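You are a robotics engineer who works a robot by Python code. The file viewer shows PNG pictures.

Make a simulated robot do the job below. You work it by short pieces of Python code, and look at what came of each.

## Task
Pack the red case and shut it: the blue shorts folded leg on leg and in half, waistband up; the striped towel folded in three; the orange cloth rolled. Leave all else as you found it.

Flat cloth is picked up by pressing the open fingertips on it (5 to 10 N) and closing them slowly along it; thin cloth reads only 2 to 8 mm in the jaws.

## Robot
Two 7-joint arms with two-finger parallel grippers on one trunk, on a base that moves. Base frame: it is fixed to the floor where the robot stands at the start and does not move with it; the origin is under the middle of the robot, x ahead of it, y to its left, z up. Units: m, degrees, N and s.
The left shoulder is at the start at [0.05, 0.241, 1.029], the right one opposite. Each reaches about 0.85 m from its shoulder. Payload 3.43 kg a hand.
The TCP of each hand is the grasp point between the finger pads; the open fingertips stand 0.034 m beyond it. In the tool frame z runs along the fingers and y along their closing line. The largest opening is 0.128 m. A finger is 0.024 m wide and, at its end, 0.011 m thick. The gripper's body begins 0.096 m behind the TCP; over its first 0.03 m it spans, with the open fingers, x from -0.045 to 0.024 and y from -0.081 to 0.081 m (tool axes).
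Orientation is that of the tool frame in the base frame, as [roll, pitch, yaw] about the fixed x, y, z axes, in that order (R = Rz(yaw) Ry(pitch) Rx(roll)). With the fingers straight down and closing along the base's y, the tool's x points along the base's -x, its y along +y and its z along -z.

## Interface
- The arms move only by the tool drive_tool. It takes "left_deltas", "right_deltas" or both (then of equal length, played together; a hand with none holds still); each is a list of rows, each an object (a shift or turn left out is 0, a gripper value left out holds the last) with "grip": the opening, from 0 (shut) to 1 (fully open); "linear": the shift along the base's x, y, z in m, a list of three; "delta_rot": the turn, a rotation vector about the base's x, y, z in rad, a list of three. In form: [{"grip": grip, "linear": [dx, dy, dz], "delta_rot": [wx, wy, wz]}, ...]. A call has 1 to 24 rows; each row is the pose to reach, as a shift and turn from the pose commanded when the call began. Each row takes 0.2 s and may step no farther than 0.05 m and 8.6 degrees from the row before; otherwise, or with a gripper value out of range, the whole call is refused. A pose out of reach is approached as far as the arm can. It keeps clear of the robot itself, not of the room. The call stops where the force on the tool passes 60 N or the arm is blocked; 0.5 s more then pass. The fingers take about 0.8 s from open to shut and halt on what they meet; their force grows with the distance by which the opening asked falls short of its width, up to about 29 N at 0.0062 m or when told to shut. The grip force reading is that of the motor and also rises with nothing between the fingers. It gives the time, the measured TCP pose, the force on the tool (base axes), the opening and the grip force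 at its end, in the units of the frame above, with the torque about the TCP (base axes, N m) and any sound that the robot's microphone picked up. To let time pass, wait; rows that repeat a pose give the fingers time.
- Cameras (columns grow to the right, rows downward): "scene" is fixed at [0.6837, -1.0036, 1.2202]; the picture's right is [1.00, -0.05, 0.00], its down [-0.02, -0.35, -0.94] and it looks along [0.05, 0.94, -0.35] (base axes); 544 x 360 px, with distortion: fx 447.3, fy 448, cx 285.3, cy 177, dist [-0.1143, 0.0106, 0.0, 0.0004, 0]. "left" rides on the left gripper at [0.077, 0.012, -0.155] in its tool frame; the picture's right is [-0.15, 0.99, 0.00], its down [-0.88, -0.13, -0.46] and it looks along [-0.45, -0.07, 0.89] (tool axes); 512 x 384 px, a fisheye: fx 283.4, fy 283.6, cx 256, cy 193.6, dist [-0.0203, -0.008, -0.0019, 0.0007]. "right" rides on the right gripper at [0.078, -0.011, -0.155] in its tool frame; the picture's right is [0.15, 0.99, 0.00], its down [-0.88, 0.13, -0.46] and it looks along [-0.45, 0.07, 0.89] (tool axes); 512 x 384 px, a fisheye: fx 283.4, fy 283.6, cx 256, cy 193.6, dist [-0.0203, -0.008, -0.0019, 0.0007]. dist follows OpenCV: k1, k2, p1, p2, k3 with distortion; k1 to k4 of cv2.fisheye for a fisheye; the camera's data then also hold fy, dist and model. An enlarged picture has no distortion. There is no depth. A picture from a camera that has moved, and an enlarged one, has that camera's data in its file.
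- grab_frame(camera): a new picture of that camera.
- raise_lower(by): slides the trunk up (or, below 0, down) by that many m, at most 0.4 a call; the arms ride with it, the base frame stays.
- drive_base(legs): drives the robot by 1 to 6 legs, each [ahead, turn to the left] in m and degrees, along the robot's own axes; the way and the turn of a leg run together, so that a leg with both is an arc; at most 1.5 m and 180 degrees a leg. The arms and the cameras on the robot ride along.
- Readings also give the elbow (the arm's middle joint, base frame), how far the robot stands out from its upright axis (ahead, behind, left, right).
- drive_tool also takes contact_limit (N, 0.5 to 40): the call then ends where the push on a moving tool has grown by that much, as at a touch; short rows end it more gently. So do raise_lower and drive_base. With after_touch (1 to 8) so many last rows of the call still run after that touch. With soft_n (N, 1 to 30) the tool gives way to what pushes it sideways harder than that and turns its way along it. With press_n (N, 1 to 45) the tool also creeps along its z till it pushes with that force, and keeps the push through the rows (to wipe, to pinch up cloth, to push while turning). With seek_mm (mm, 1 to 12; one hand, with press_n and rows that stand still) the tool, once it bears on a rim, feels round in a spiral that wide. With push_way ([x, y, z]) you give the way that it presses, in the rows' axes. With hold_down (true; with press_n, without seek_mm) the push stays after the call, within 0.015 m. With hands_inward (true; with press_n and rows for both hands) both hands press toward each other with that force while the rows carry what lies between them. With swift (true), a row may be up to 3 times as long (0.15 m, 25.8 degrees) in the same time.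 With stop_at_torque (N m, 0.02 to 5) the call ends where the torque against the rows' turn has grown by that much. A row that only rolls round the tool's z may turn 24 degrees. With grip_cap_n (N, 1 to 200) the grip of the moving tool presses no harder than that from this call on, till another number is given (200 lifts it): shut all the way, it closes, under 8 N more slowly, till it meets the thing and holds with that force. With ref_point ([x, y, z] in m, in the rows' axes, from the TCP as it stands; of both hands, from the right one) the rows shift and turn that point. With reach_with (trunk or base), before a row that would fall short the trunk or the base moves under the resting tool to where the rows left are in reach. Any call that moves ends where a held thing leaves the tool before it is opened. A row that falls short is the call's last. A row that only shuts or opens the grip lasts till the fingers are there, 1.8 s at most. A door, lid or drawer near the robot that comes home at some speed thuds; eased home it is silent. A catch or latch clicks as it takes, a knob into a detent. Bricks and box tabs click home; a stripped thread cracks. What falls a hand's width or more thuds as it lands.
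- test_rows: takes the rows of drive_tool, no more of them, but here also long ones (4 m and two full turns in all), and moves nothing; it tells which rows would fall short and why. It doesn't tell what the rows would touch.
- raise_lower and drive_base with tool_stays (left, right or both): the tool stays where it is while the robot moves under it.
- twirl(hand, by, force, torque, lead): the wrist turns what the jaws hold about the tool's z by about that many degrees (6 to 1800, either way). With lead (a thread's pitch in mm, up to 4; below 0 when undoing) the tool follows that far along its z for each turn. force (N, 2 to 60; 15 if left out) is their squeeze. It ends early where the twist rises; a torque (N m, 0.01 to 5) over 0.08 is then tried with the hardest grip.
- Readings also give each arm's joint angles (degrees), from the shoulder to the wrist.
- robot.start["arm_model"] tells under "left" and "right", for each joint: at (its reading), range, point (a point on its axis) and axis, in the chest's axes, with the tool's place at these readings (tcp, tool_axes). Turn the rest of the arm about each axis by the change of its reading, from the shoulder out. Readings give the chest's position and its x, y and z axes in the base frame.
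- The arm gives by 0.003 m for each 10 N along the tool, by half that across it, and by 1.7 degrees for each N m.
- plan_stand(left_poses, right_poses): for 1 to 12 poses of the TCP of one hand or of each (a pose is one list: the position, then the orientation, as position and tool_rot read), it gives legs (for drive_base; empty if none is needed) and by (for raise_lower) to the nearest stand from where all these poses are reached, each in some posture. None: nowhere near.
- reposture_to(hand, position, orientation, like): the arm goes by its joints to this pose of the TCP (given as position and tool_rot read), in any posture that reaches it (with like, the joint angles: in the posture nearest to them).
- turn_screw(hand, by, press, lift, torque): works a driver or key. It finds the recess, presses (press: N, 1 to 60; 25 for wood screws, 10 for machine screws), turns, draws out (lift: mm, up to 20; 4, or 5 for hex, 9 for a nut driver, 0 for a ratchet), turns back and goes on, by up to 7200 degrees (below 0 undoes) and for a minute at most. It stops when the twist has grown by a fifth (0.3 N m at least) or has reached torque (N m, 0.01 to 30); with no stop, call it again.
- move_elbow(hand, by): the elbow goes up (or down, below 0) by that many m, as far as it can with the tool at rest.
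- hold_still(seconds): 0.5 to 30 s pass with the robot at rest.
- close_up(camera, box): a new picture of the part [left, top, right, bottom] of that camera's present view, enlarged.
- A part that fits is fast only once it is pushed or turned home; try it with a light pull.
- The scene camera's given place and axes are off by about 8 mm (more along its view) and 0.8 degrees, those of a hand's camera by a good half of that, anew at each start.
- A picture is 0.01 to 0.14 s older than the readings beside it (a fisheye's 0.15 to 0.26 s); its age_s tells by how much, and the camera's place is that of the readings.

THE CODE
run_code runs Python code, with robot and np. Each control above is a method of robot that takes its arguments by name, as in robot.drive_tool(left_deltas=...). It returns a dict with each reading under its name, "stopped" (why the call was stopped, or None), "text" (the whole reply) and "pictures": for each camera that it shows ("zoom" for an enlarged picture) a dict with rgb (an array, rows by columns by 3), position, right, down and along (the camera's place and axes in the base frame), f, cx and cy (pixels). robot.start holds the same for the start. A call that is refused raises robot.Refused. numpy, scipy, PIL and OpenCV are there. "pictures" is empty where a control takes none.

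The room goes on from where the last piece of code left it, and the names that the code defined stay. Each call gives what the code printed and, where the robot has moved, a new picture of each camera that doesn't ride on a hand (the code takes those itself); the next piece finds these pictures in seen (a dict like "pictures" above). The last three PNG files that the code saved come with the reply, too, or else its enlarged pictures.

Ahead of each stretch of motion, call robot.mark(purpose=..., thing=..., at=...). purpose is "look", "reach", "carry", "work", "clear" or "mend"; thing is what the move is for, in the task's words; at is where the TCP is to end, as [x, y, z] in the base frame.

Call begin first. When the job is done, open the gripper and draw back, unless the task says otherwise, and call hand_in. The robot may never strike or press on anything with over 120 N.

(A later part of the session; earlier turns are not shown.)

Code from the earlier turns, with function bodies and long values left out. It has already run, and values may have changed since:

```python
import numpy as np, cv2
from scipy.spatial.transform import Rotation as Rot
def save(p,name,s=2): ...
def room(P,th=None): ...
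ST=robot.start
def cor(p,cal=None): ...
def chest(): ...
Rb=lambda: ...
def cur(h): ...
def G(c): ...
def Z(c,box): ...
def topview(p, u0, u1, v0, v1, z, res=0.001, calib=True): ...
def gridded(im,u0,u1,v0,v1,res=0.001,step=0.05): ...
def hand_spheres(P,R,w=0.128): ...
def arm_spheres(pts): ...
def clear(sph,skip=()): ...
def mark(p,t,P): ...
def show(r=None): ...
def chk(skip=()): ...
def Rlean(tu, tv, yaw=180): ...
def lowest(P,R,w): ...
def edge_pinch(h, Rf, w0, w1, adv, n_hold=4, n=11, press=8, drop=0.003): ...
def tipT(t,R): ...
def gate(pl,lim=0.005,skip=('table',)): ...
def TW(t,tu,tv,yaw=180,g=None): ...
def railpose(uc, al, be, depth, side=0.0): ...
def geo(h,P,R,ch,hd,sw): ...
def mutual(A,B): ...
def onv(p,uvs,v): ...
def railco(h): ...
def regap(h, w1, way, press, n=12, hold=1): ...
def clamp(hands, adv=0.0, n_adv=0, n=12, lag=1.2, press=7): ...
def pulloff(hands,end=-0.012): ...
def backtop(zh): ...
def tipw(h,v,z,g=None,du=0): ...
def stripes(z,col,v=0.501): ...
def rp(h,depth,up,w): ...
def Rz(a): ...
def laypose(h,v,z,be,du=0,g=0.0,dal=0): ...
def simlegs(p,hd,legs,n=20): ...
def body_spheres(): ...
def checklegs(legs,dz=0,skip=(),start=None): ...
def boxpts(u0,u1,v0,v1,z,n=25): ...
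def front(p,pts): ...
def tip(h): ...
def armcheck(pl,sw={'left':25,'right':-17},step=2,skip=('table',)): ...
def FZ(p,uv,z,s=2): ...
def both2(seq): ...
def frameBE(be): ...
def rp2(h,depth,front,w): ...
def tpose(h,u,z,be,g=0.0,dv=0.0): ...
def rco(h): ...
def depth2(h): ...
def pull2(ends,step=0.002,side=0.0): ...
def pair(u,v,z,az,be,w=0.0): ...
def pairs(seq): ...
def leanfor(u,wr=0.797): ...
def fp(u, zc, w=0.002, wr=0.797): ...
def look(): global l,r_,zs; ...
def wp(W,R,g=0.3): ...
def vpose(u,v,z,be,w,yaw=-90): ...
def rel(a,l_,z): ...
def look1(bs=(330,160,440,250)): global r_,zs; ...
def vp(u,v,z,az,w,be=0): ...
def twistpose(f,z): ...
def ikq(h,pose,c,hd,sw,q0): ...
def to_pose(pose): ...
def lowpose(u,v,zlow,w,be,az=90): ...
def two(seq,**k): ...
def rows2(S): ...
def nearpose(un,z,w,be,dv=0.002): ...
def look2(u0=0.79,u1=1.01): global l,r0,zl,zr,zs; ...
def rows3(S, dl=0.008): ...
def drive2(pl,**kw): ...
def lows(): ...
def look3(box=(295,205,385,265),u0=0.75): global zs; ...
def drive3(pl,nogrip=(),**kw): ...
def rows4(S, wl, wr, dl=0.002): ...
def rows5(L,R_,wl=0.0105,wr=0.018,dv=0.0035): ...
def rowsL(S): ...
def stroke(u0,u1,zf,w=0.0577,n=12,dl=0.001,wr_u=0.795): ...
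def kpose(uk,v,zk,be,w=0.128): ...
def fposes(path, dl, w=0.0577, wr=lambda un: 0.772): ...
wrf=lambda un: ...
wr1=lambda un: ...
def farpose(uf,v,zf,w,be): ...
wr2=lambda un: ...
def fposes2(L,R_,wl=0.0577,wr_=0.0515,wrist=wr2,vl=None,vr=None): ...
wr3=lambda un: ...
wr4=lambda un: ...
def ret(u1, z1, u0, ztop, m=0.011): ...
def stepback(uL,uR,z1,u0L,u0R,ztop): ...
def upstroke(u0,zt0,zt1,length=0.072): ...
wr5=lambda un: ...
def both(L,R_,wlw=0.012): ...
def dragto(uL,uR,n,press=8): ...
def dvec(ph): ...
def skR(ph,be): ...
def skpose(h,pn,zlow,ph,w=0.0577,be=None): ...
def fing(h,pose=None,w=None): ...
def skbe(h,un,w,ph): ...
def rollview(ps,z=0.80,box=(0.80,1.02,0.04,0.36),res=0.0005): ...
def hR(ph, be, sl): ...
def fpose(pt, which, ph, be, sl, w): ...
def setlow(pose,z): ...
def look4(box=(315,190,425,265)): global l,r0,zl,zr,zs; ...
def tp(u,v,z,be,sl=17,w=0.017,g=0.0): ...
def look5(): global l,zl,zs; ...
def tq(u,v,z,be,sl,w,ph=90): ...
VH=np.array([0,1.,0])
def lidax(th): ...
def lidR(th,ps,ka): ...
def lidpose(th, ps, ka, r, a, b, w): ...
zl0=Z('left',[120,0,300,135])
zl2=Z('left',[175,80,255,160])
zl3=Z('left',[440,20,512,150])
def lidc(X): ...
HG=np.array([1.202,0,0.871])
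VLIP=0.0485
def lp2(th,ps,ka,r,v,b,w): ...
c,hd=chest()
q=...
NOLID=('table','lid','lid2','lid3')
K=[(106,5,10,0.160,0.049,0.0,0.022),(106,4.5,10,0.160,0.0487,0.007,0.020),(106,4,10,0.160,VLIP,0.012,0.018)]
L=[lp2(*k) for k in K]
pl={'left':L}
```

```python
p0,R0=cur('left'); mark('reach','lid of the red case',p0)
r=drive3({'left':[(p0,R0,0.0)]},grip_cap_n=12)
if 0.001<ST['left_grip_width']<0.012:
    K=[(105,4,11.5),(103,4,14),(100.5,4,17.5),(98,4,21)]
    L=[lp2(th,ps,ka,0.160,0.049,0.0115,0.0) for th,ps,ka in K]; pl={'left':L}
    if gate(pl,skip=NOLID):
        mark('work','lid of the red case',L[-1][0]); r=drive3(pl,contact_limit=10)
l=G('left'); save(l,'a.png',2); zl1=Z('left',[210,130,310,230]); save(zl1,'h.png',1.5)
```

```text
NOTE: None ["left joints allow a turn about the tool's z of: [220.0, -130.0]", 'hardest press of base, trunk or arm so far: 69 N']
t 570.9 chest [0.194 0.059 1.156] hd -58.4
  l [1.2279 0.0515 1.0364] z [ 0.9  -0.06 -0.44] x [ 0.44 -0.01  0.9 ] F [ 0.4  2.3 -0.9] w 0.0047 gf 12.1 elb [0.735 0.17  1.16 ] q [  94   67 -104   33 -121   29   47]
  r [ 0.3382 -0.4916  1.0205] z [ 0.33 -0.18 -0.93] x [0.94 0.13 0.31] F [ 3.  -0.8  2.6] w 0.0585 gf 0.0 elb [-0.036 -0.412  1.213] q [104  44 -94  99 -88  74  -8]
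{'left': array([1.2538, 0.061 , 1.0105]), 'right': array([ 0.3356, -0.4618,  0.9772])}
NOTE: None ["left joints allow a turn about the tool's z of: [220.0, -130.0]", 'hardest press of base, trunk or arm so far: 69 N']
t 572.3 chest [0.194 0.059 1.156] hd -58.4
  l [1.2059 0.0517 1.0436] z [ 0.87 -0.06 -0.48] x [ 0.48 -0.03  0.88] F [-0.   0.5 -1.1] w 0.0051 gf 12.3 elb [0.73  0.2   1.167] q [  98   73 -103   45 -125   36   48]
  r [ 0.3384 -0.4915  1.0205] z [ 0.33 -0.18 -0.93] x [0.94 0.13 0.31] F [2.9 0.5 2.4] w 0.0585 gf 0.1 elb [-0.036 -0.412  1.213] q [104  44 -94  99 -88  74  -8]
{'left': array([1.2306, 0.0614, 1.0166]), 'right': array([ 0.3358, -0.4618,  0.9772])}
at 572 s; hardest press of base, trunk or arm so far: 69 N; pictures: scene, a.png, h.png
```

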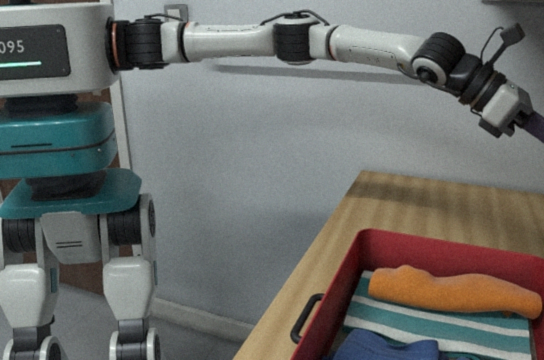

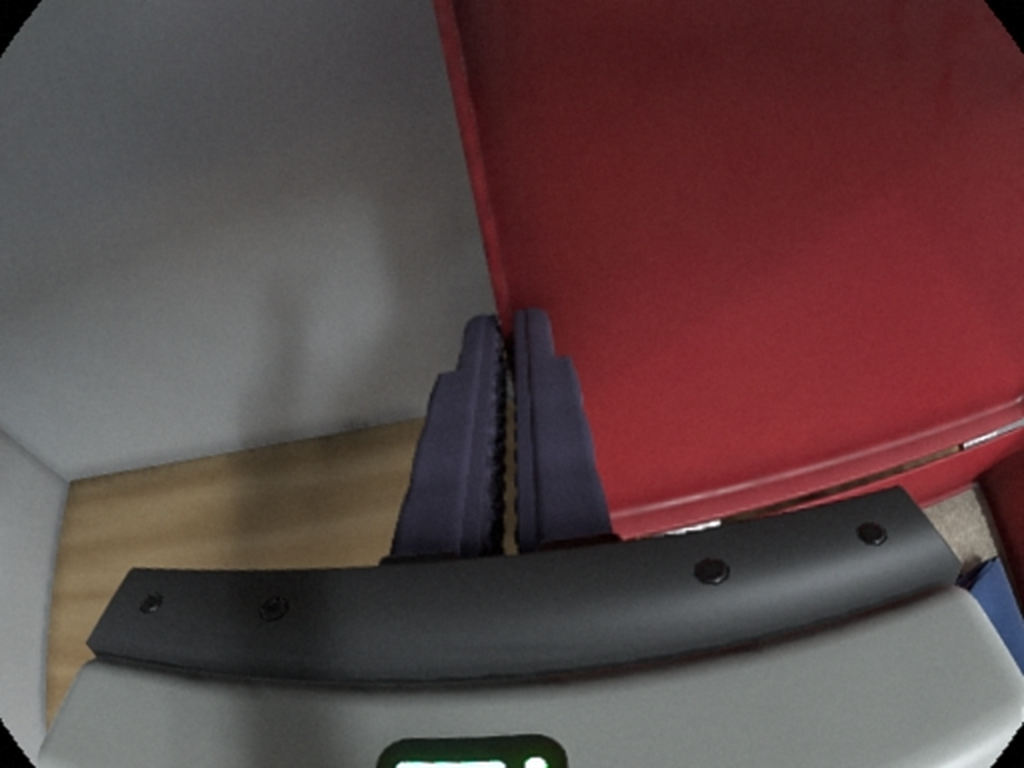

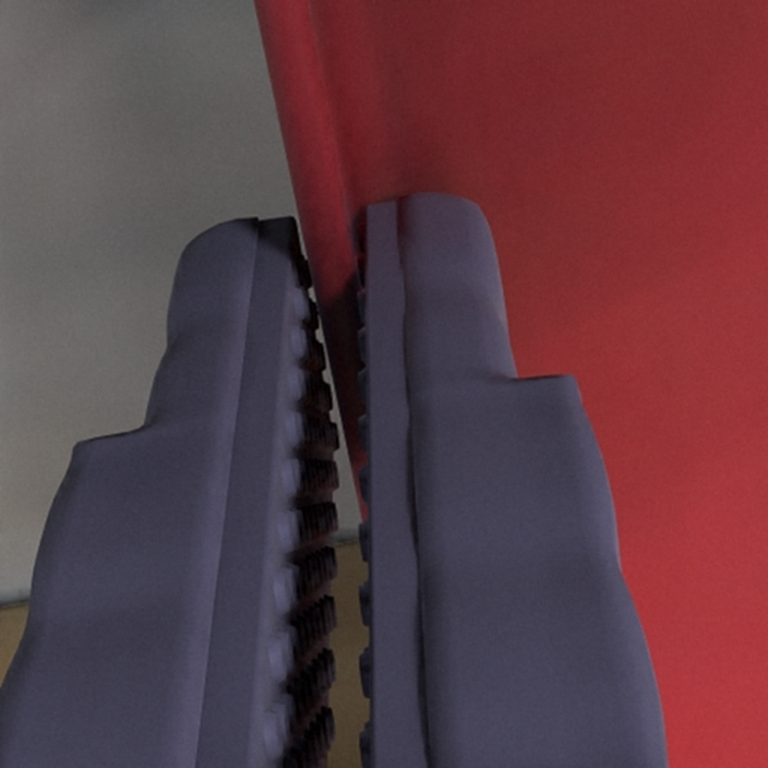

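```python
K=[(96,4,23.5,0.0114),(92.5,4,28,0.011),(88.5,3.5,33,0.0105),(84.5,3,38,0.010),(80.5,3,43,0.0097),(77,3,47.5,0.0094),(74.5,3,50.5,0.0092),(73,3,52,0.009)]
L=[lp2(th,ps,ka,0.160,0.049,b,0.0) for th,ps,ka,b in K]; pl={'left':L}
armcheck(pl,{'left':5},skip=NOLID)
if gate(pl,skip=NOLID):
    mark('work','lid of the red case',L[-1][0]); r=drive3(pl); chk(NOLID)
l=G('left'); save(l,'a.png',2); zl1=Z('left',[210,130,310,230]); save(zl1,'h.png',1.5)
```

```text
left d 0.525 0.575 q2min 70.0 q6max 50.0 {}
NOTE: None ["left joints allow a turn about the tool's z of: [230.0, -120.0]", 'hardest press of base, trunk or arm so far: 69 N']
t 574.2 chest [0.194 0.059 1.156] hd -58.4
  l [1.1361 0.0501 1.0463] z [ 0.82 -0.04 -0.57] x [ 0.57 -0.05  0.82] F [0.4 1.  0.4] w 0.0047 gf 11.4 elb [0.714 0.255 1.165] q [ 103   83 -101   70 -132   54   54]
  r [ 0.3383 -0.4915  1.0205] z [ 0.33 -0.18 -0.93] x [0.94 0.13 0.31] F [2.8 0.4 1.7] w 0.0585 gf 0.1 elb [-0.036 -0.412  1.213] q [104  44 -94  99 -88  74  -8]
{'left': array([1.1565, 0.038 , 1.0169]), 'right': array([ 0.3357, -0.4617,  0.9772])}
   left swivel,d (-1, 0.524) [(0.046, 'shelf', 'cam'), (0.145, 'cleft', 'finger'), (0.148, 'cback', 'finger')]
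   right swivel,d (4, 0.427) [(0.559, 'cright', 'finger'), (0.565, 'cfront', 'finger'), (0.618, 'rail', 'upper')]
at 574 s; hardest press of base, trunk or arm so far: 69 N; pictures: scene, a.png, h.png
```

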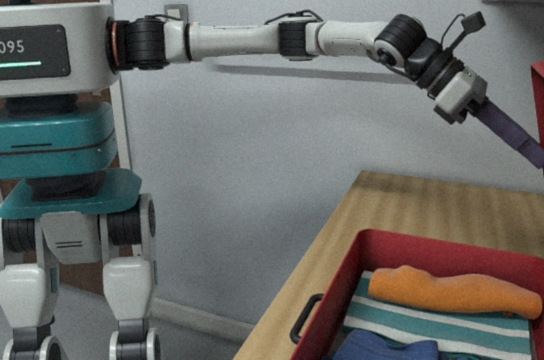

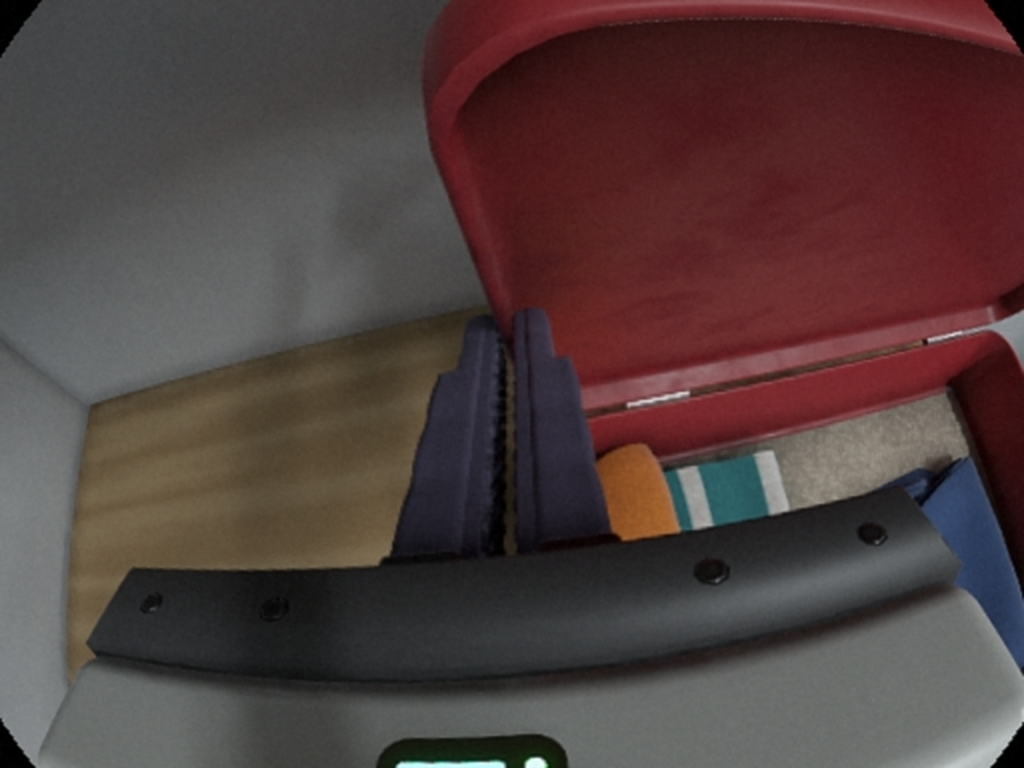

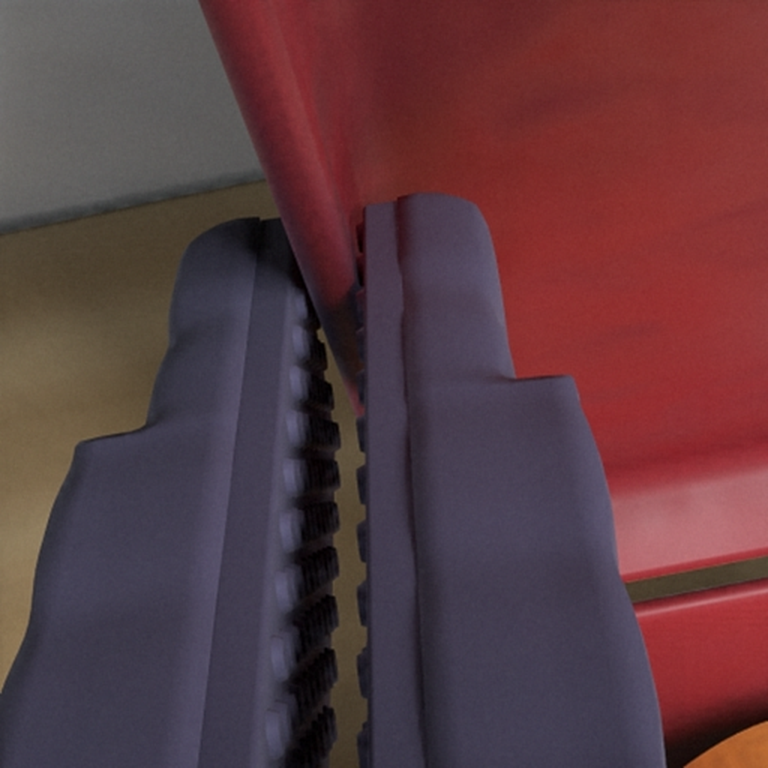

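```python
p0,R0=cur('left'); mark('work','lid of the red case',p0)
r=drive3({'left':[(p0,R0,0.04/0.128)]},grip_cap_n=200)
l0=G('left'); save(l0,'a.png',1.5)
r=robot.drive_base(legs=[[0,23]],tool_stays='left'); show(r); chk(NOLID)
l=G('left'); save(l,'h.png',1.5)
```

```text
NOTE: None ["left joints allow a turn about the tool's z of: [230.0, -120.0]", 'hardest press of base, trunk or arm so far: 69 N']
t 575.4 chest [0.194 0.058 1.156] hd -58.4
  l [1.1357 0.0491 1.0467] z [ 0.82 -0.04 -0.57] x [ 0.57 -0.05  0.82] F [-1.7 -1.5  0.9] w 0.0394 gf 0.1 elb [0.715 0.254 1.166] q [ 104   83 -101   69 -131   54   53]
  r [ 0.3381 -0.4918  1.0204] z [ 0.33 -0.18 -0.93] x [0.94 0.13 0.31] F [2.7 0.6 1.8] w 0.0585 gf 0.0 elb [-0.037 -0.411  1.213] q [104  44 -94  99 -88  74  -8]
{'left': array([1.1548, 0.0196, 1.0169]), 'right': array([ 0.3355, -0.462 ,  0.9771])}
NOTE: None ['hardest press of base, trunk or arm so far: 69 N']
t 579.6 chest [0.194 0.059 1.156] hd -35.4
  l [1.136  0.052  1.0464] z [ 0.82 -0.05 -0.57] x [ 0.57 -0.04  0.82] F [-1.8 -1.4  0.9] w 0.0394 gf 0.0 elb [0.683 0.214 1.181] q [  97   36 -102   36 -116   45   46]
  r [ 0.5428 -0.3903  1.021 ] z [ 0.37 -0.03 -0.93] x [0.81 0.49 0.31] F [2.2 1.4 3.1] w 0.0585 gf 0.0 elb [ 0.167 -0.464  1.212] q [104  44 -94  99 -88  75  -9]
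   left swivel,d (10, 0.593) [(0.046, 'shelf', 'cam'), (0.145, 'cleft', 'finger'), (0.148, 'cback', 'finger')]
   right swivel,d (3, 0.428) [(0.347, 'cright', 'finger'), (0.352, 'cfront', 'finger'), (0.483, 'shelf', 'cam')]
at 580 s; hardest press of base, trunk or arm so far: 69 N; pictures: scene, a.png, h.png
```

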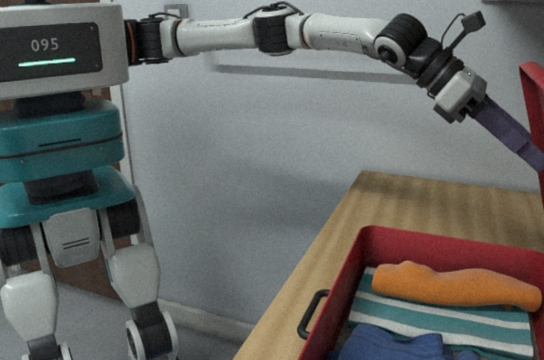

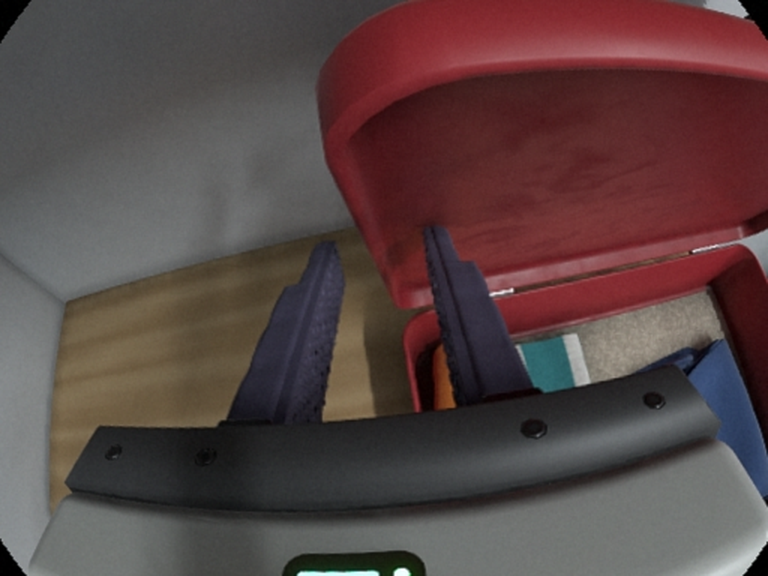

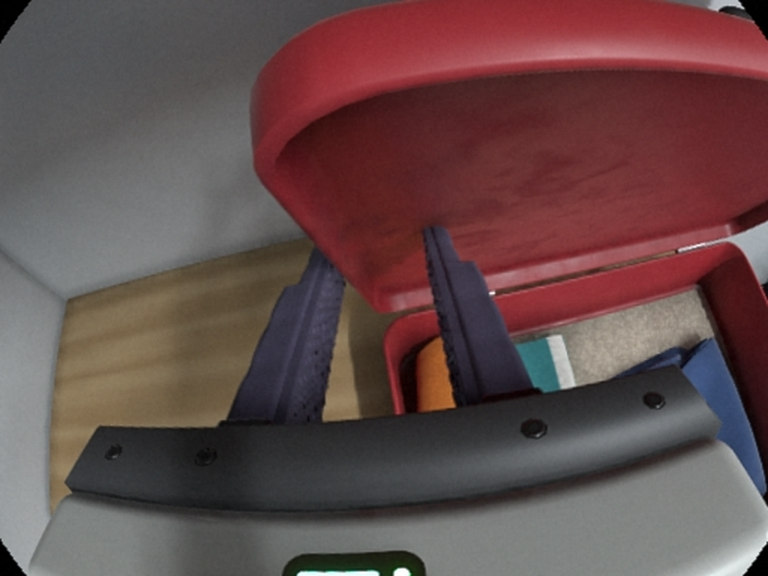

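```python
sc=G('scene'); zc=Z('scene',[280,40,544,360]); save(zc,'a.png',1.7)
box=(0.86,1.26,-0.38,0.12); save(np.vstack([gridded(topview(p,*box,0.873,0.0007),*box,0.0007,0.04) for p in(l0,l)]),'t.png',1.0)
box=(0.86,1.26,-0.38,0.12); save(gridded(topview(sc,*box,0.873,0.0006),*box,0.0006,0.04),'h.png',1.2)
```

```text
at 580 s; hardest press of base, trunk or arm so far: 69 N; pictures: a.png, t.png, h.png
```

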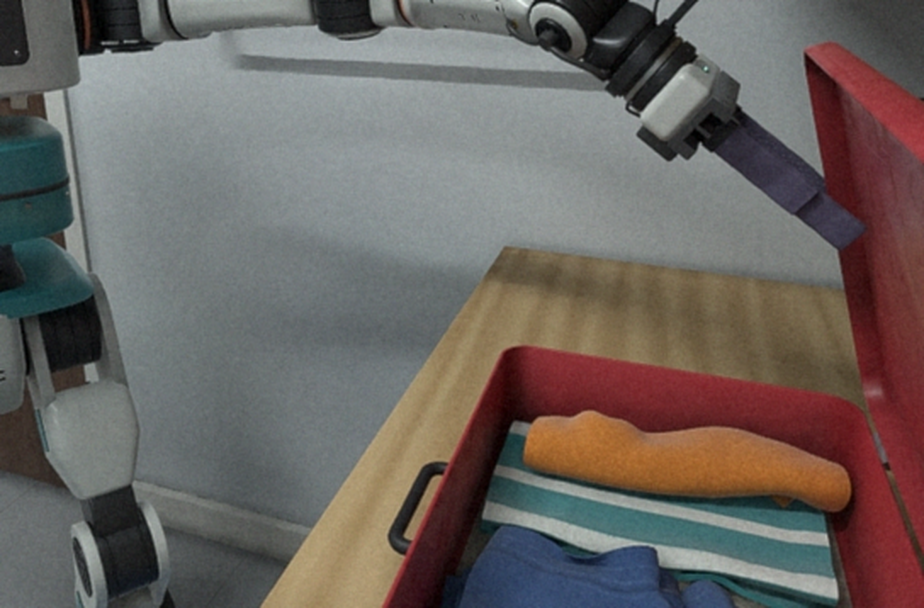

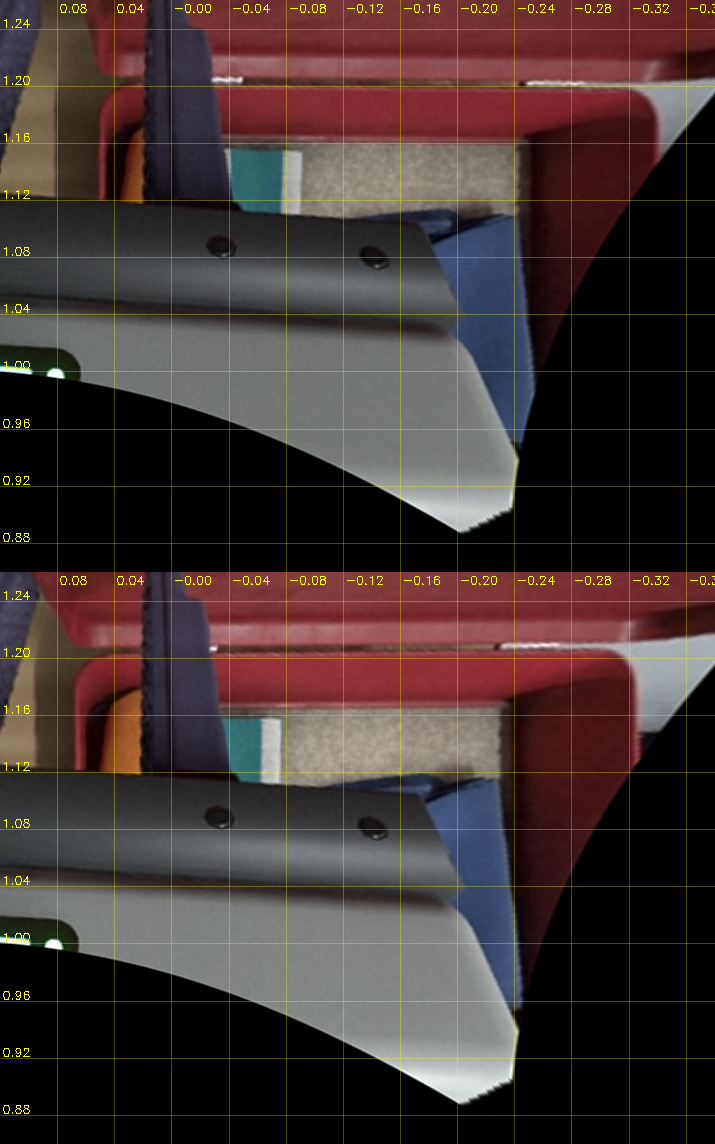

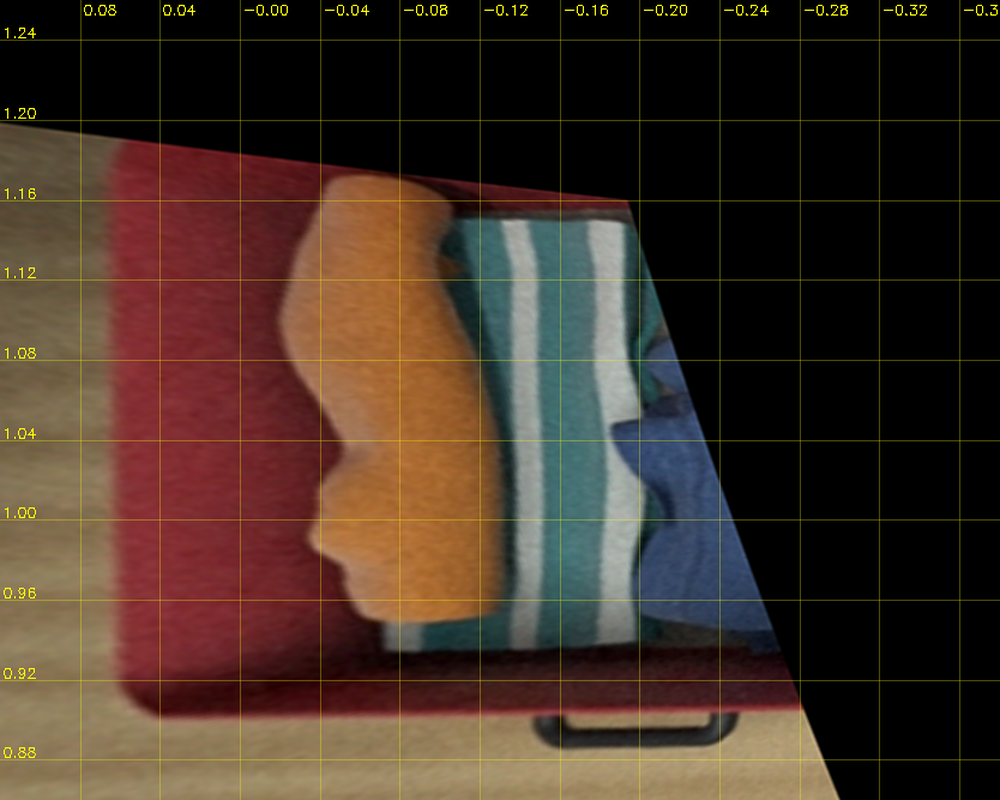

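```python
CO=np.array([1.205,0.067,0.8715]); CR=Rz(0.9)      # case frame: origin on the hinge line at the left edge
def lidframe(th):
    e,n=lidax(th); return np.c_[CR@e,CR@n,CR@VH]
def boxpts(xs,ys,zs): return np.array([[x,y,z] for x in xs for y in ys for z in zs])
def fingerpts(sg,w):
    a=boxpts(np.linspace(-0.012,0.012,7),[w/2,w/2+0.005,w/2+0.010],np.arange(0.034,0.012,-0.001)); b=boxpts(np.linspace(-0.013,0.013,5),[w/2,w/2+0.008,w/2+0.017],np.arange(0.012,-0.096,-0.002))
    X=np.vstack([a,b]); X[:,1]*=sg; return X
BODY=boxpts(np.linspace(-0.045,0.024,6),np.linspace(-0.081,0.081,13),[-0.096,-0.126,-0.16])
LB=[([0,0.021,-0.395],[0.298,0.025,0]),([0,0,-0.004],[0.298,0.025,0]),([0.294,0,-0.395],[0.298,0.025,0])]
def liddist(X,th):
    Y=(X-CO)@lidframe(th); return min(np.linalg.norm(np.maximum(0,np.maximum(np.array(lo)-Y,Y-np.array(hi))),axis=1).min() for lo,hi in LB)
def restangle(X,th0):
    th=th0
    while th>0 and liddist(X,th)>0.0006: th-=0.1
    return th
def lp3(th,ps,ka,r,a,b,w):
    R,yo=lidR(th,ps,ka); R=CR@R; yo=CR@yo; F=CO+lidframe(th)@[r,b,-a]
    return (F+w/2*yo-0.034*R[:,2],R,w/0.128)
def parts(pose):
    P,R,g=pose; w=g*0.128; sg=SG
    return P+fingerpts(sg,w)@R.T,P+fingerpts(-sg,w)@R.T,P+BODY@R.T,(P+R@[0.077,0,-0.165])[None]
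P,R=cur('left'); SG=1 if R[1,1]<0 else -1
fi,fo,bo,ca=parts((P,R,0.0394/0.128)); t_=restangle(fi,80); print('rest',t_,'outer',liddist(fo,t_),'tip',((P+R@[0,SG*0.0197,0.034]-CO)@lidframe(t_)).round(4))
def solve_b(th,ps,ka,r,a,w):
    b=-0.04
    while b<0.03 and liddist(parts(lp3(th,ps,ka,r,a,b,w))[0],th)>0.0006: b+=0.0005
    return b
c,hd=chest(); q=ST['left_joint angles']
KEY=[(71.3,3,54,0.161,0.035,0.045),(66,24,51,0.175,0.033,0.054),(59,47,46,0.195,0.030,0.054),(51,67,41,0.213,0.027,0.052),(41,85,36,0.228,0.024,0.05),(31,100,32,0.238,0.021,0.05),(21,113,28,0.243,0.018,0.05),(12,124,25,0.245,0.014,0.05),(6,130,24,0.245,0.010,0.05)]
for k in KEY:
    b=solve_b(*k); A=lp3(*k[:5],b,k[5]); fi,fo,bo,ca=parts(A); (qq,e1,e2,pts),d=ikq('left',A[:2],c,hd,10,q); q=qq
    print(k[:3],'b',round(b,4),'outer',round(liddist(fo,k[0]),3),'body',round(liddist(bo,k[0]),3),'cam',round(liddist(ca,k[0])-0.025,3),'d',round(d,3),qq.round(),clear(arm_spheres(pts)+hand_spheres(A[0],A[1],k[5]),NOLID+('cleft','cfront'))[:1],'low',fi[:,2].min().round(3))
```

```text
rest 70.70000000000053 outer 0.0031712328182077923 tip [ 0.1607  0.0108 -0.0355]
(71.3, 3, 54) b 0.011 outer 0.009 body 0.044 cam 0.056 d 0.595 [  97.   35. -103.   34. -117.   46.   46.] [(0.044, 'shelf', 'cam')] low 1.018
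(66, 24, 51) b 0.012 outer 0.019 body 0.039 cam 0.065 d 0.562 [  99.   51. -105.   54. -117.   32.   32.] [(0.053, 'shelf', 'cam')] low 1.024
(59, 47, 46) b 0.015 outer 0.026 body 0.042 cam 0.083 d 0.55 [ 100.   60. -107.   59.  -86.   17.  -19.] [(0.075, 'shelf', 'cam')] low 1.032
(51, 67, 41) b 0.0095 outer 0.027 body 0.057 cam 0.103 d 0.547 [ 100.   65. -108.   61.  -32.   21.  -91.] [(0.091, 'rail', 'upper')] low 1.028
(41, 85, 36) b 0.0015 outer 0.024 body 0.072 cam 0.119 d 0.542 [  98.   69. -107.   63.  -18.   31. -124.] [(0.073, 'rail', 'upper')] low 1.008
(31, 100, 32) b -0.004 outer 0.019 body 0.078 cam 0.126 d 0.534 [  96.   71. -106.   66.  -22.   37. -139.] [(0.063, 'rail', 'upper')] low 0.978
(21, 113, 28) b -0.008 outer 0.011 body 0.079 cam 0.128 d 0.524 [  93.   72. -104.   69.  -30.   38. -148.] [(0.057, 'rail', 'upper')] low 0.941
(12, 124, 25) b -0.01 outer 0.004 body 0.08 cam 0.129 d 0.512 [  90.   72. -102.   74.  -43.   36. -149.] [(0.055, 'rail', 'upper')] low 0.904
(6, 130, 24) b -0.009 outer 0.001 body 0.083 cam 0.131 d 0.499 [  87.   73. -100.   78.  -54.   32. -146.] [(0.052, 'rail', 'upper')] low 0.879
at 580 s; hardest press of base, trunk or arm so far: 69 N; pictures: none, as the robot has not moved
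```

```python
from scipy.interpolate import PchipInterpolator
KEY=np.array([(70.7,3,54.3,0.161,0.0355,0.0394),(66,24,52,0.175,0.034,0.054),(59,47,48,0.195,0.031,0.054),(51,67,43,0.213,0.028,0.054),(41,85,37,0.228,0.025,0.054),(31,100,32,0.238,0.023,0.056),(21,113,28,0.243,0.020,0.060),(12,124,25,0.245,0.016,0.066)])
tk=np.array([0,3.6,7.4,11,14.4,17.4,20.4,24.]); sp=PchipInterpolator(tk,KEY)
L=[]; prev=cur('left')
for t in [0.5]+list(np.linspace(1.4,23.5,22))+[24]:
    k=sp(t); b=solve_b(*k); A=lp3(*k[:5],b,k[5]); L.append(A); fi,fo,bo,ca=parts(A)
    print(k[:3].round(),round(b,4),'outer',round(liddist(fo,k[0]),3),'body',round(liddist(bo,k[0]),3),'step',np.linalg.norm(A[0]-prev[0]).round(3),round(np.degrees(Rot.from_matrix(A[1]@prev[1].T).magnitude()),1)); prev=A
pl={'left':L}; armcheck(pl,{'left':8},skip=NOLID); print(gate(pl,skip=NOLID))
```

```text
[70.  6. 54.] 0.011 outer 0.006 body 0.042 step 0.003 2.1
[69. 11. 54.] 0.011 outer 0.01 body 0.041 step 0.005 5.4
[68. 17. 53.] 0.0115 outer 0.015 body 0.038 step 0.006 6.5
[66. 23. 52.] 0.012 outer 0.018 body 0.036 step 0.005 6.6
[64. 30. 51.] 0.0125 outer 0.019 body 0.036 step 0.006 6.8
[63. 36. 50.] 0.013 outer 0.021 body 0.036 step 0.006 7.1
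[60. 43. 49.] 0.014 outer 0.023 body 0.036 step 0.007 7.1
[58. 49. 48.] 0.015 outer 0.026 body 0.039 step 0.007 6.9
[56. 55. 46.] 0.0155 outer 0.029 body 0.042 step 0.007 6.8
[54. 61. 45.] 0.0135 outer 0.03 body 0.047 step 0.01 6.7
[51. 66. 43.] 0.01 outer 0.029 body 0.053 step 0.012 6.7
[49. 72. 41.] 0.007 outer 0.028 body 0.058 step 0.013 6.8
[45. 78. 40.] 0.0045 outer 0.028 body 0.064 step 0.014 6.9
[42. 83. 38.] 0.002 outer 0.028 body 0.068 step 0.015 6.8
[39. 89. 36.] 0.0 outer 0.029 body 0.073 step 0.015 6.7
[35. 94. 34.] -0.002 outer 0.027 body 0.075 step 0.015 6.6
[32. 99. 32.] -0.004 outer 0.025 body 0.076 step 0.016 6.4
[ 28. 104.  31.] -0.006 outer 0.023 body 0.076 step 0.016 6.1
[ 24. 109.  29.] -0.0075 outer 0.021 body 0.077 step 0.016 5.9
[ 21. 113.  28.] -0.009 outer 0.019 body 0.077 step 0.015 5.2
[ 18. 116.  27.] -0.01 outer 0.018 body 0.077 step 0.013 4.5
[ 16. 120.  26.] -0.0105 outer 0.017 body 0.077 step 0.011 4.1
[ 13. 123.  25.] -0.011 outer 0.016 body 0.078 step 0.01 3.7
[ 12. 124.  25.] -0.0115 outer 0.015 body 0.078 step 0.005 1.5
   left d 0.512 0.588 q2min 35.0 q6max 43.0 {'rail': (0.058, 'upper', 20)}
True
at 580 s; hardest press of base, trunk or arm so far: 69 N; pictures: scene
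```

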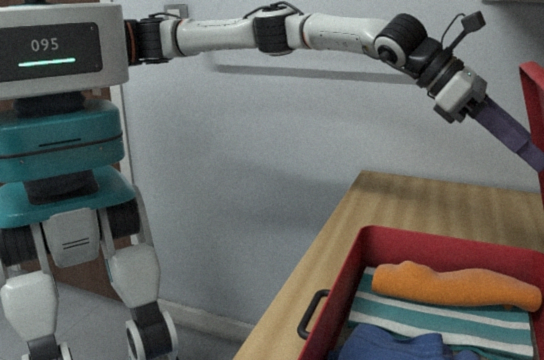

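```python
LL=L
mark('work','lid of the red case',LL[13][0]); r=drive3({'left':LL[:14]}); chk(NOLID)
l=G('left'); save(l,'h.png',1.5); zc=Z('scene',[280,40,544,360]); save(zc,'a.png',1.7)
```

```text
NOTE: None ["left joints allow a turn about the tool's z of: [70.0, -310.0]", 'hardest press of base, trunk or arm so far: 69 N']
t 583.5 chest [0.194 0.059 1.156] hd -35.4
  l [1.0384 0.0686 1.0558] z [ 0.53 -0.78 -0.34] x [-0.53 -0.61  0.58] F [-1.8 -0.3 -1.3] w 0.0538 gf 1.3 elb [0.641 0.381 1.125] q [  74   68  -69   63  -49   34 -104]
  r [ 0.5427 -0.3904  1.0209] z [ 0.37 -0.03 -0.93] x [0.81 0.49 0.31] F [2.2 0.7 2.5] w 0.0585 gf 0.0 elb [ 0.168 -0.464  1.212] q [104  44 -94  99 -88  75  -9]
{'left': array([1.039 , 0.0449, 1.0108]), 'right': array([ 0.5285, -0.3642,  0.9776])}
   left swivel,d (-8, 0.541) [(0.072, 'rail', 'upper'), (0.106, 'shelf', 'body'), (0.138, 'cleft', 'finger')]
   right swivel,d (3, 0.428) [(0.347, 'cright', 'finger'), (0.352, 'cfront', 'finger'), (0.483, 'shelf', 'cam')]
at 584 s; hardest press of base, trunk or arm so far: 69 N; pictures: scene, h.png, a.png
```

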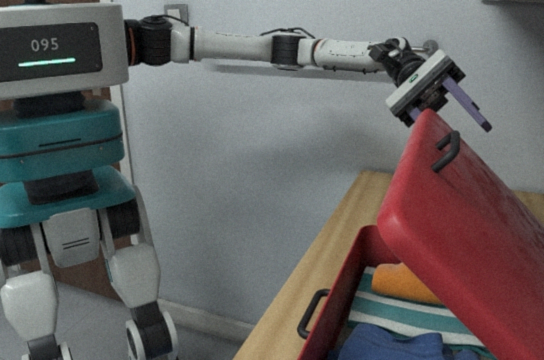

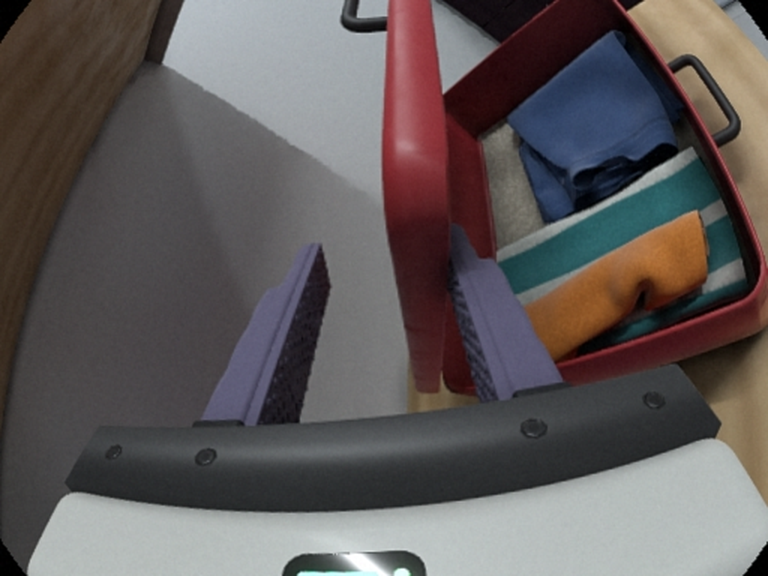

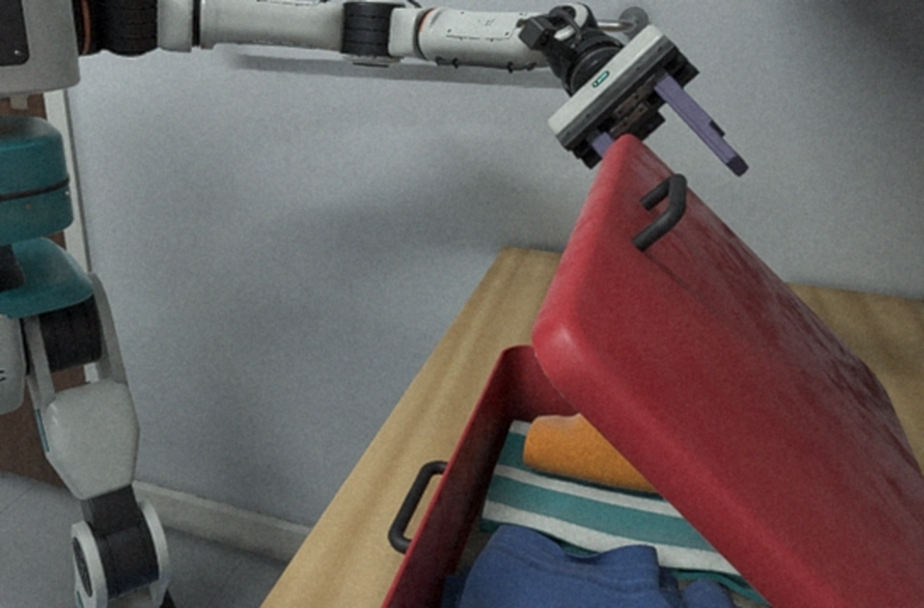

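```python
za=Z('left',[310,5,512,250]); save(za,'a.png',2.2); zb=Z('left',[400,120,500,230]); save(zb,'h.png',1.8)
```

```text
at 584 s; hardest press of base, trunk or arm so far: 69 N; pictures: a.png, h.png
```

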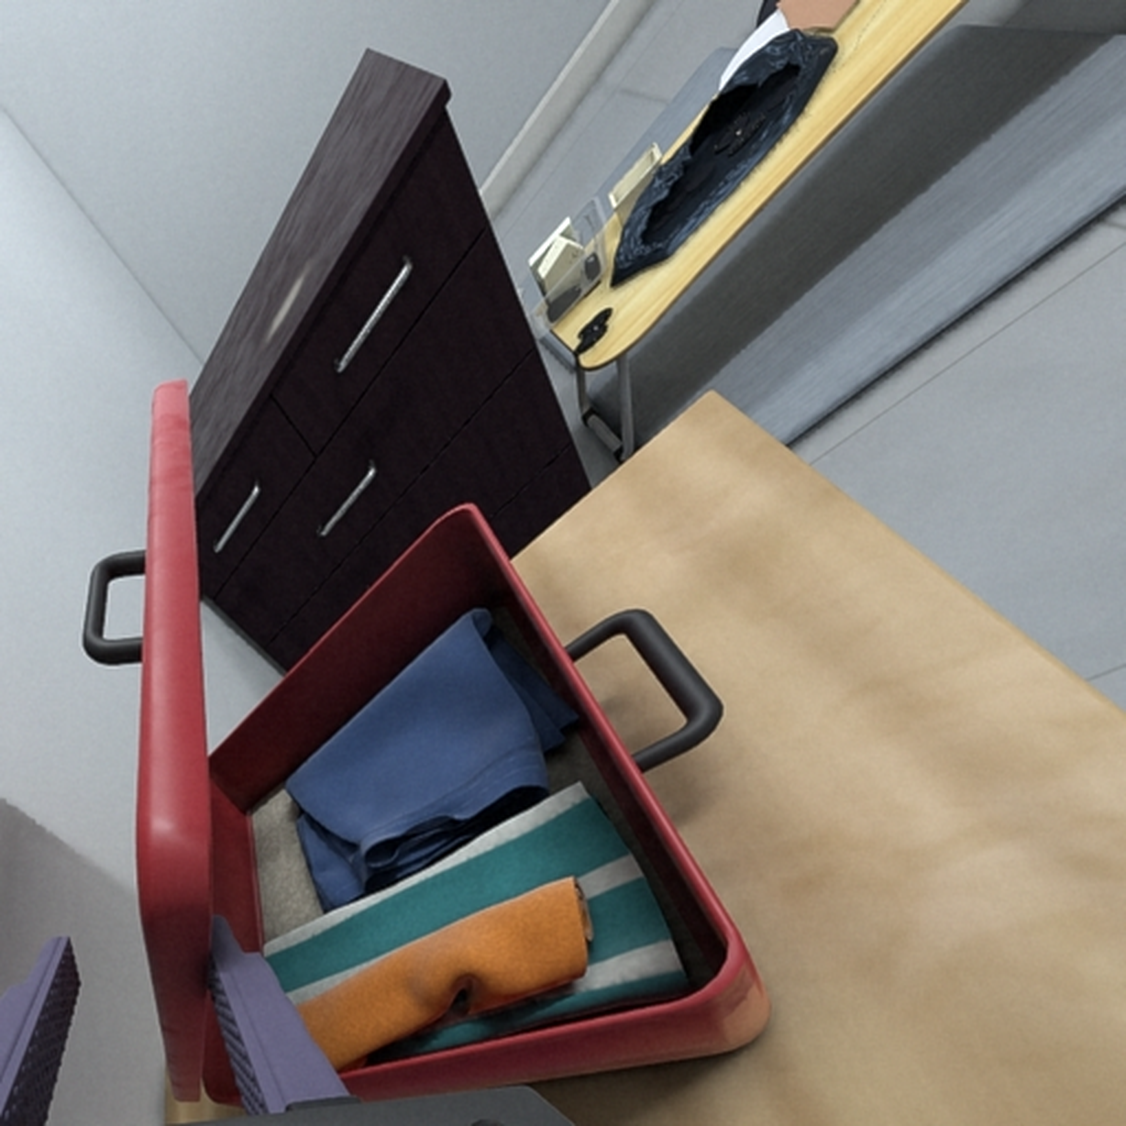

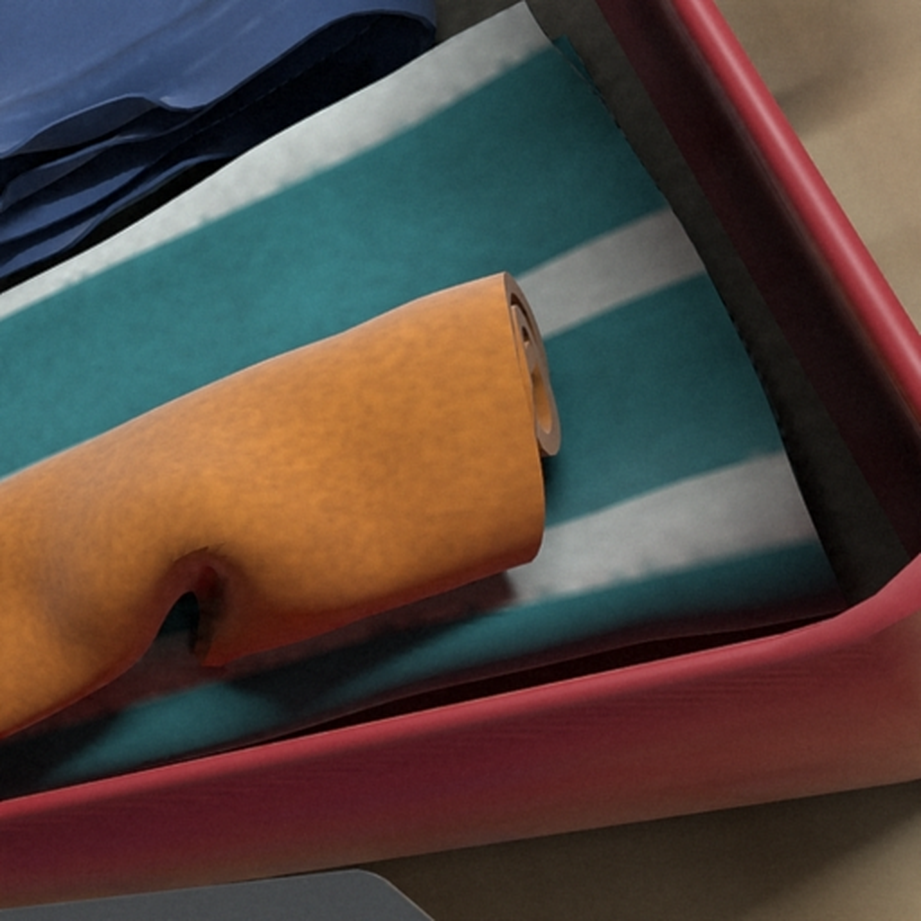

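```python
pl={'left':LL[14:]}
if gate(pl,skip=NOLID):
    mark('work','lid of the red case',LL[-1][0]); r=drive3(pl); chk(NOLID)
l=G('left'); save(l,'h.png',1.5); zc=Z('scene',[340,150,500,280]); save(zc,'a.png',1.7); zb=Z('left',[220,80,400,260]); save(zb,'t.png',1.8)
```

```text
NOTE: None ["left joints allow a turn about the tool's z of: [30.0, -340.0]", 'hardest press of base, trunk or arm so far: 69 N']
t 586.0 chest [0.194 0.058 1.155] hd -35.4
  l [0.9593 0.0538 0.9581] z [ 0.32 -0.74 -0.58] x [-0.93 -0.37 -0.04] F [-0.2 -2.1 -0.8] w 0.0655 gf 1.1 elb [0.633 0.395 1.119] q [  69   71  -72   74  -59   42 -140]
  r [ 0.5429 -0.3904  1.0208] z [ 0.37 -0.03 -0.93] x [0.81 0.49 0.31] F [2.  1.  3.2] w 0.0585 gf 0.1 elb [ 0.168 -0.464  1.212] q [104  44 -94  99 -88  75  -9]
{'left': array([0.9514, 0.0473, 0.9039]), 'right': array([ 0.5286, -0.3642,  0.9775])}
   left swivel,d (-2, 0.512) [(0.029, 'cleft', 'finger'), (0.054, 'cfront', 'finger'), (0.058, 'rail', 'upper')]
   right swivel,d (3, 0.428) [(0.346, 'cright', 'finger'), (0.352, 'cfront', 'finger'), (0.483, 'shelf', 'cam')]
at 586 s; hardest press of base, trunk or arm so far: 69 N; pictures: scene, h.png, a.png, t.png
```

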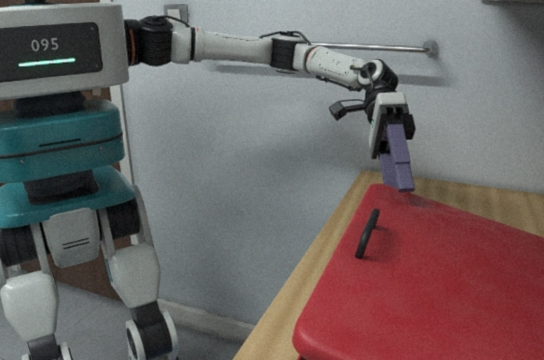

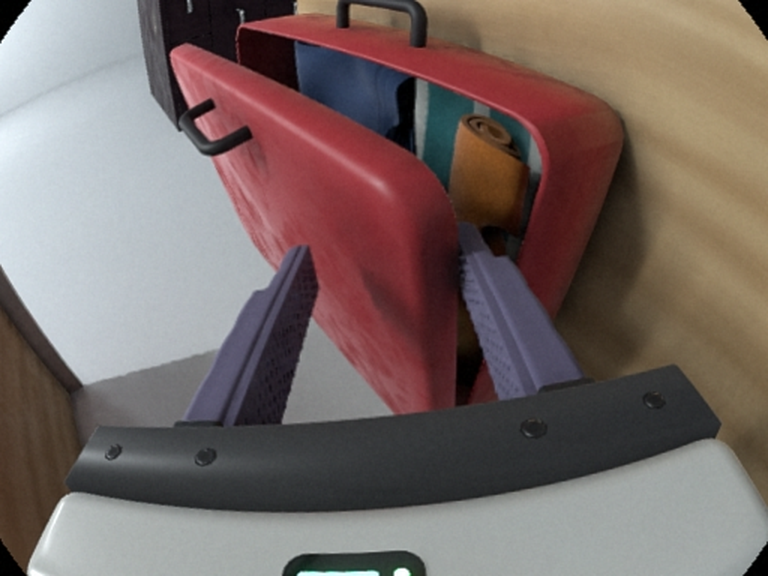

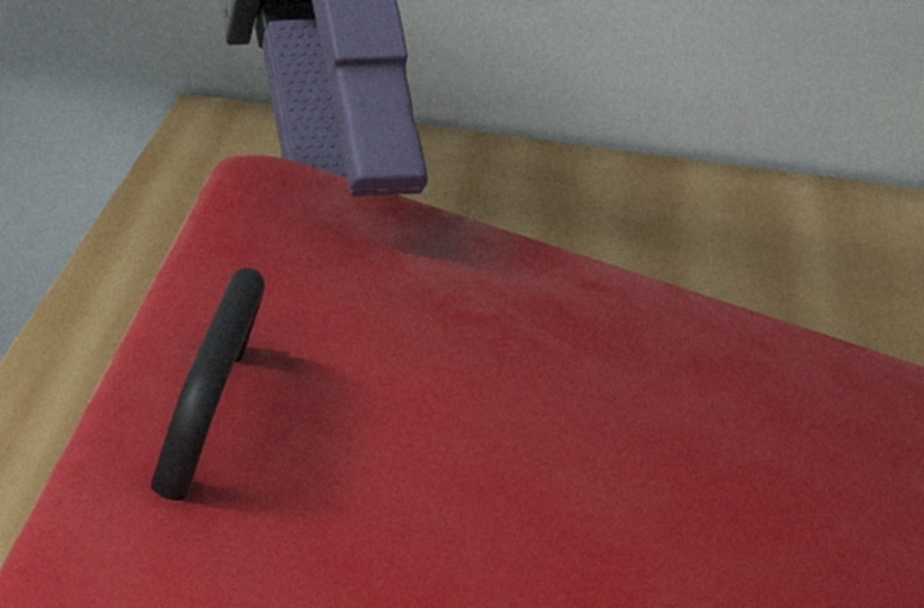

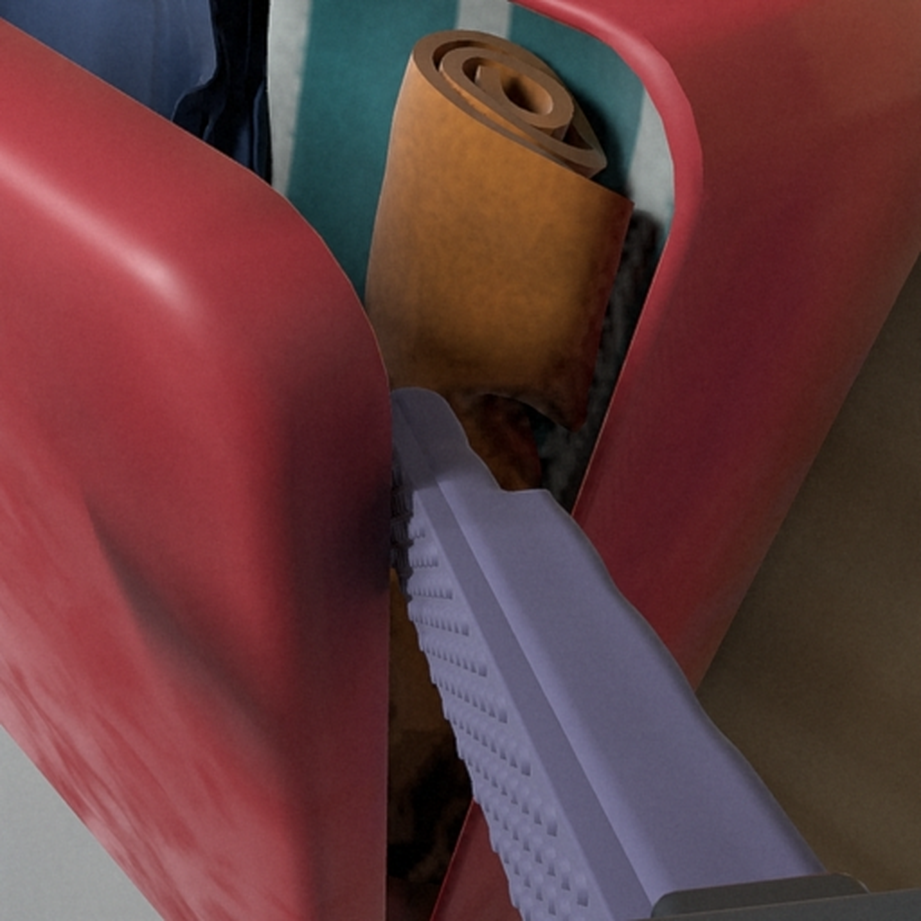

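```python
for z in(0.870,0.873,0.876): print(z,FZ(zb,[[660,262],[575,505],[440,915]],z,1.8).tolist())
print(room(cor(zb)['position']))
P,R=cur('left'); w=ST['left_grip_width']
for sx in(-1,1): print((P+R@[sx*0.012,SG*w/2,0.034]).round(4),(P+R@[sx*0.012,SG*(w/2+0.010),0.034]).round(4))
print('lid rim',onv(zb,np.array([[388,400],[386,915]])/1.8,0.063).round(4))
print((CO+CR@[-0.25,0,0]).round(4))
```

```text
0.87 [[0.9357, 0.0609, 0.87], [0.9842, 0.0614, 0.87], [1.123, 0.0652, 0.87]]
0.873 [[0.9339, 0.0624, 0.873], [0.9815, 0.063, 0.873], [1.1176, 0.0667, 0.873]]
0.876 [[0.932, 0.064, 0.876], [0.9787, 0.0645, 0.876], [1.1123, 0.0681, 0.876]]
[[0.8377 0.1446 1.0304]]
[0.9753 0.0512 0.9122] [0.9735 0.0567 0.9041]
[0.9531 0.0423 0.9112] [0.9512 0.0478 0.9031]
lid rim [[0.934  0.063  0.929 ]
 [1.1032 0.063  0.8915]]
[0.955  0.0631 0.8715]
at 586 s; hardest press of base, trunk or arm so far: 69 N; pictures: none, as the robot has not moved
```

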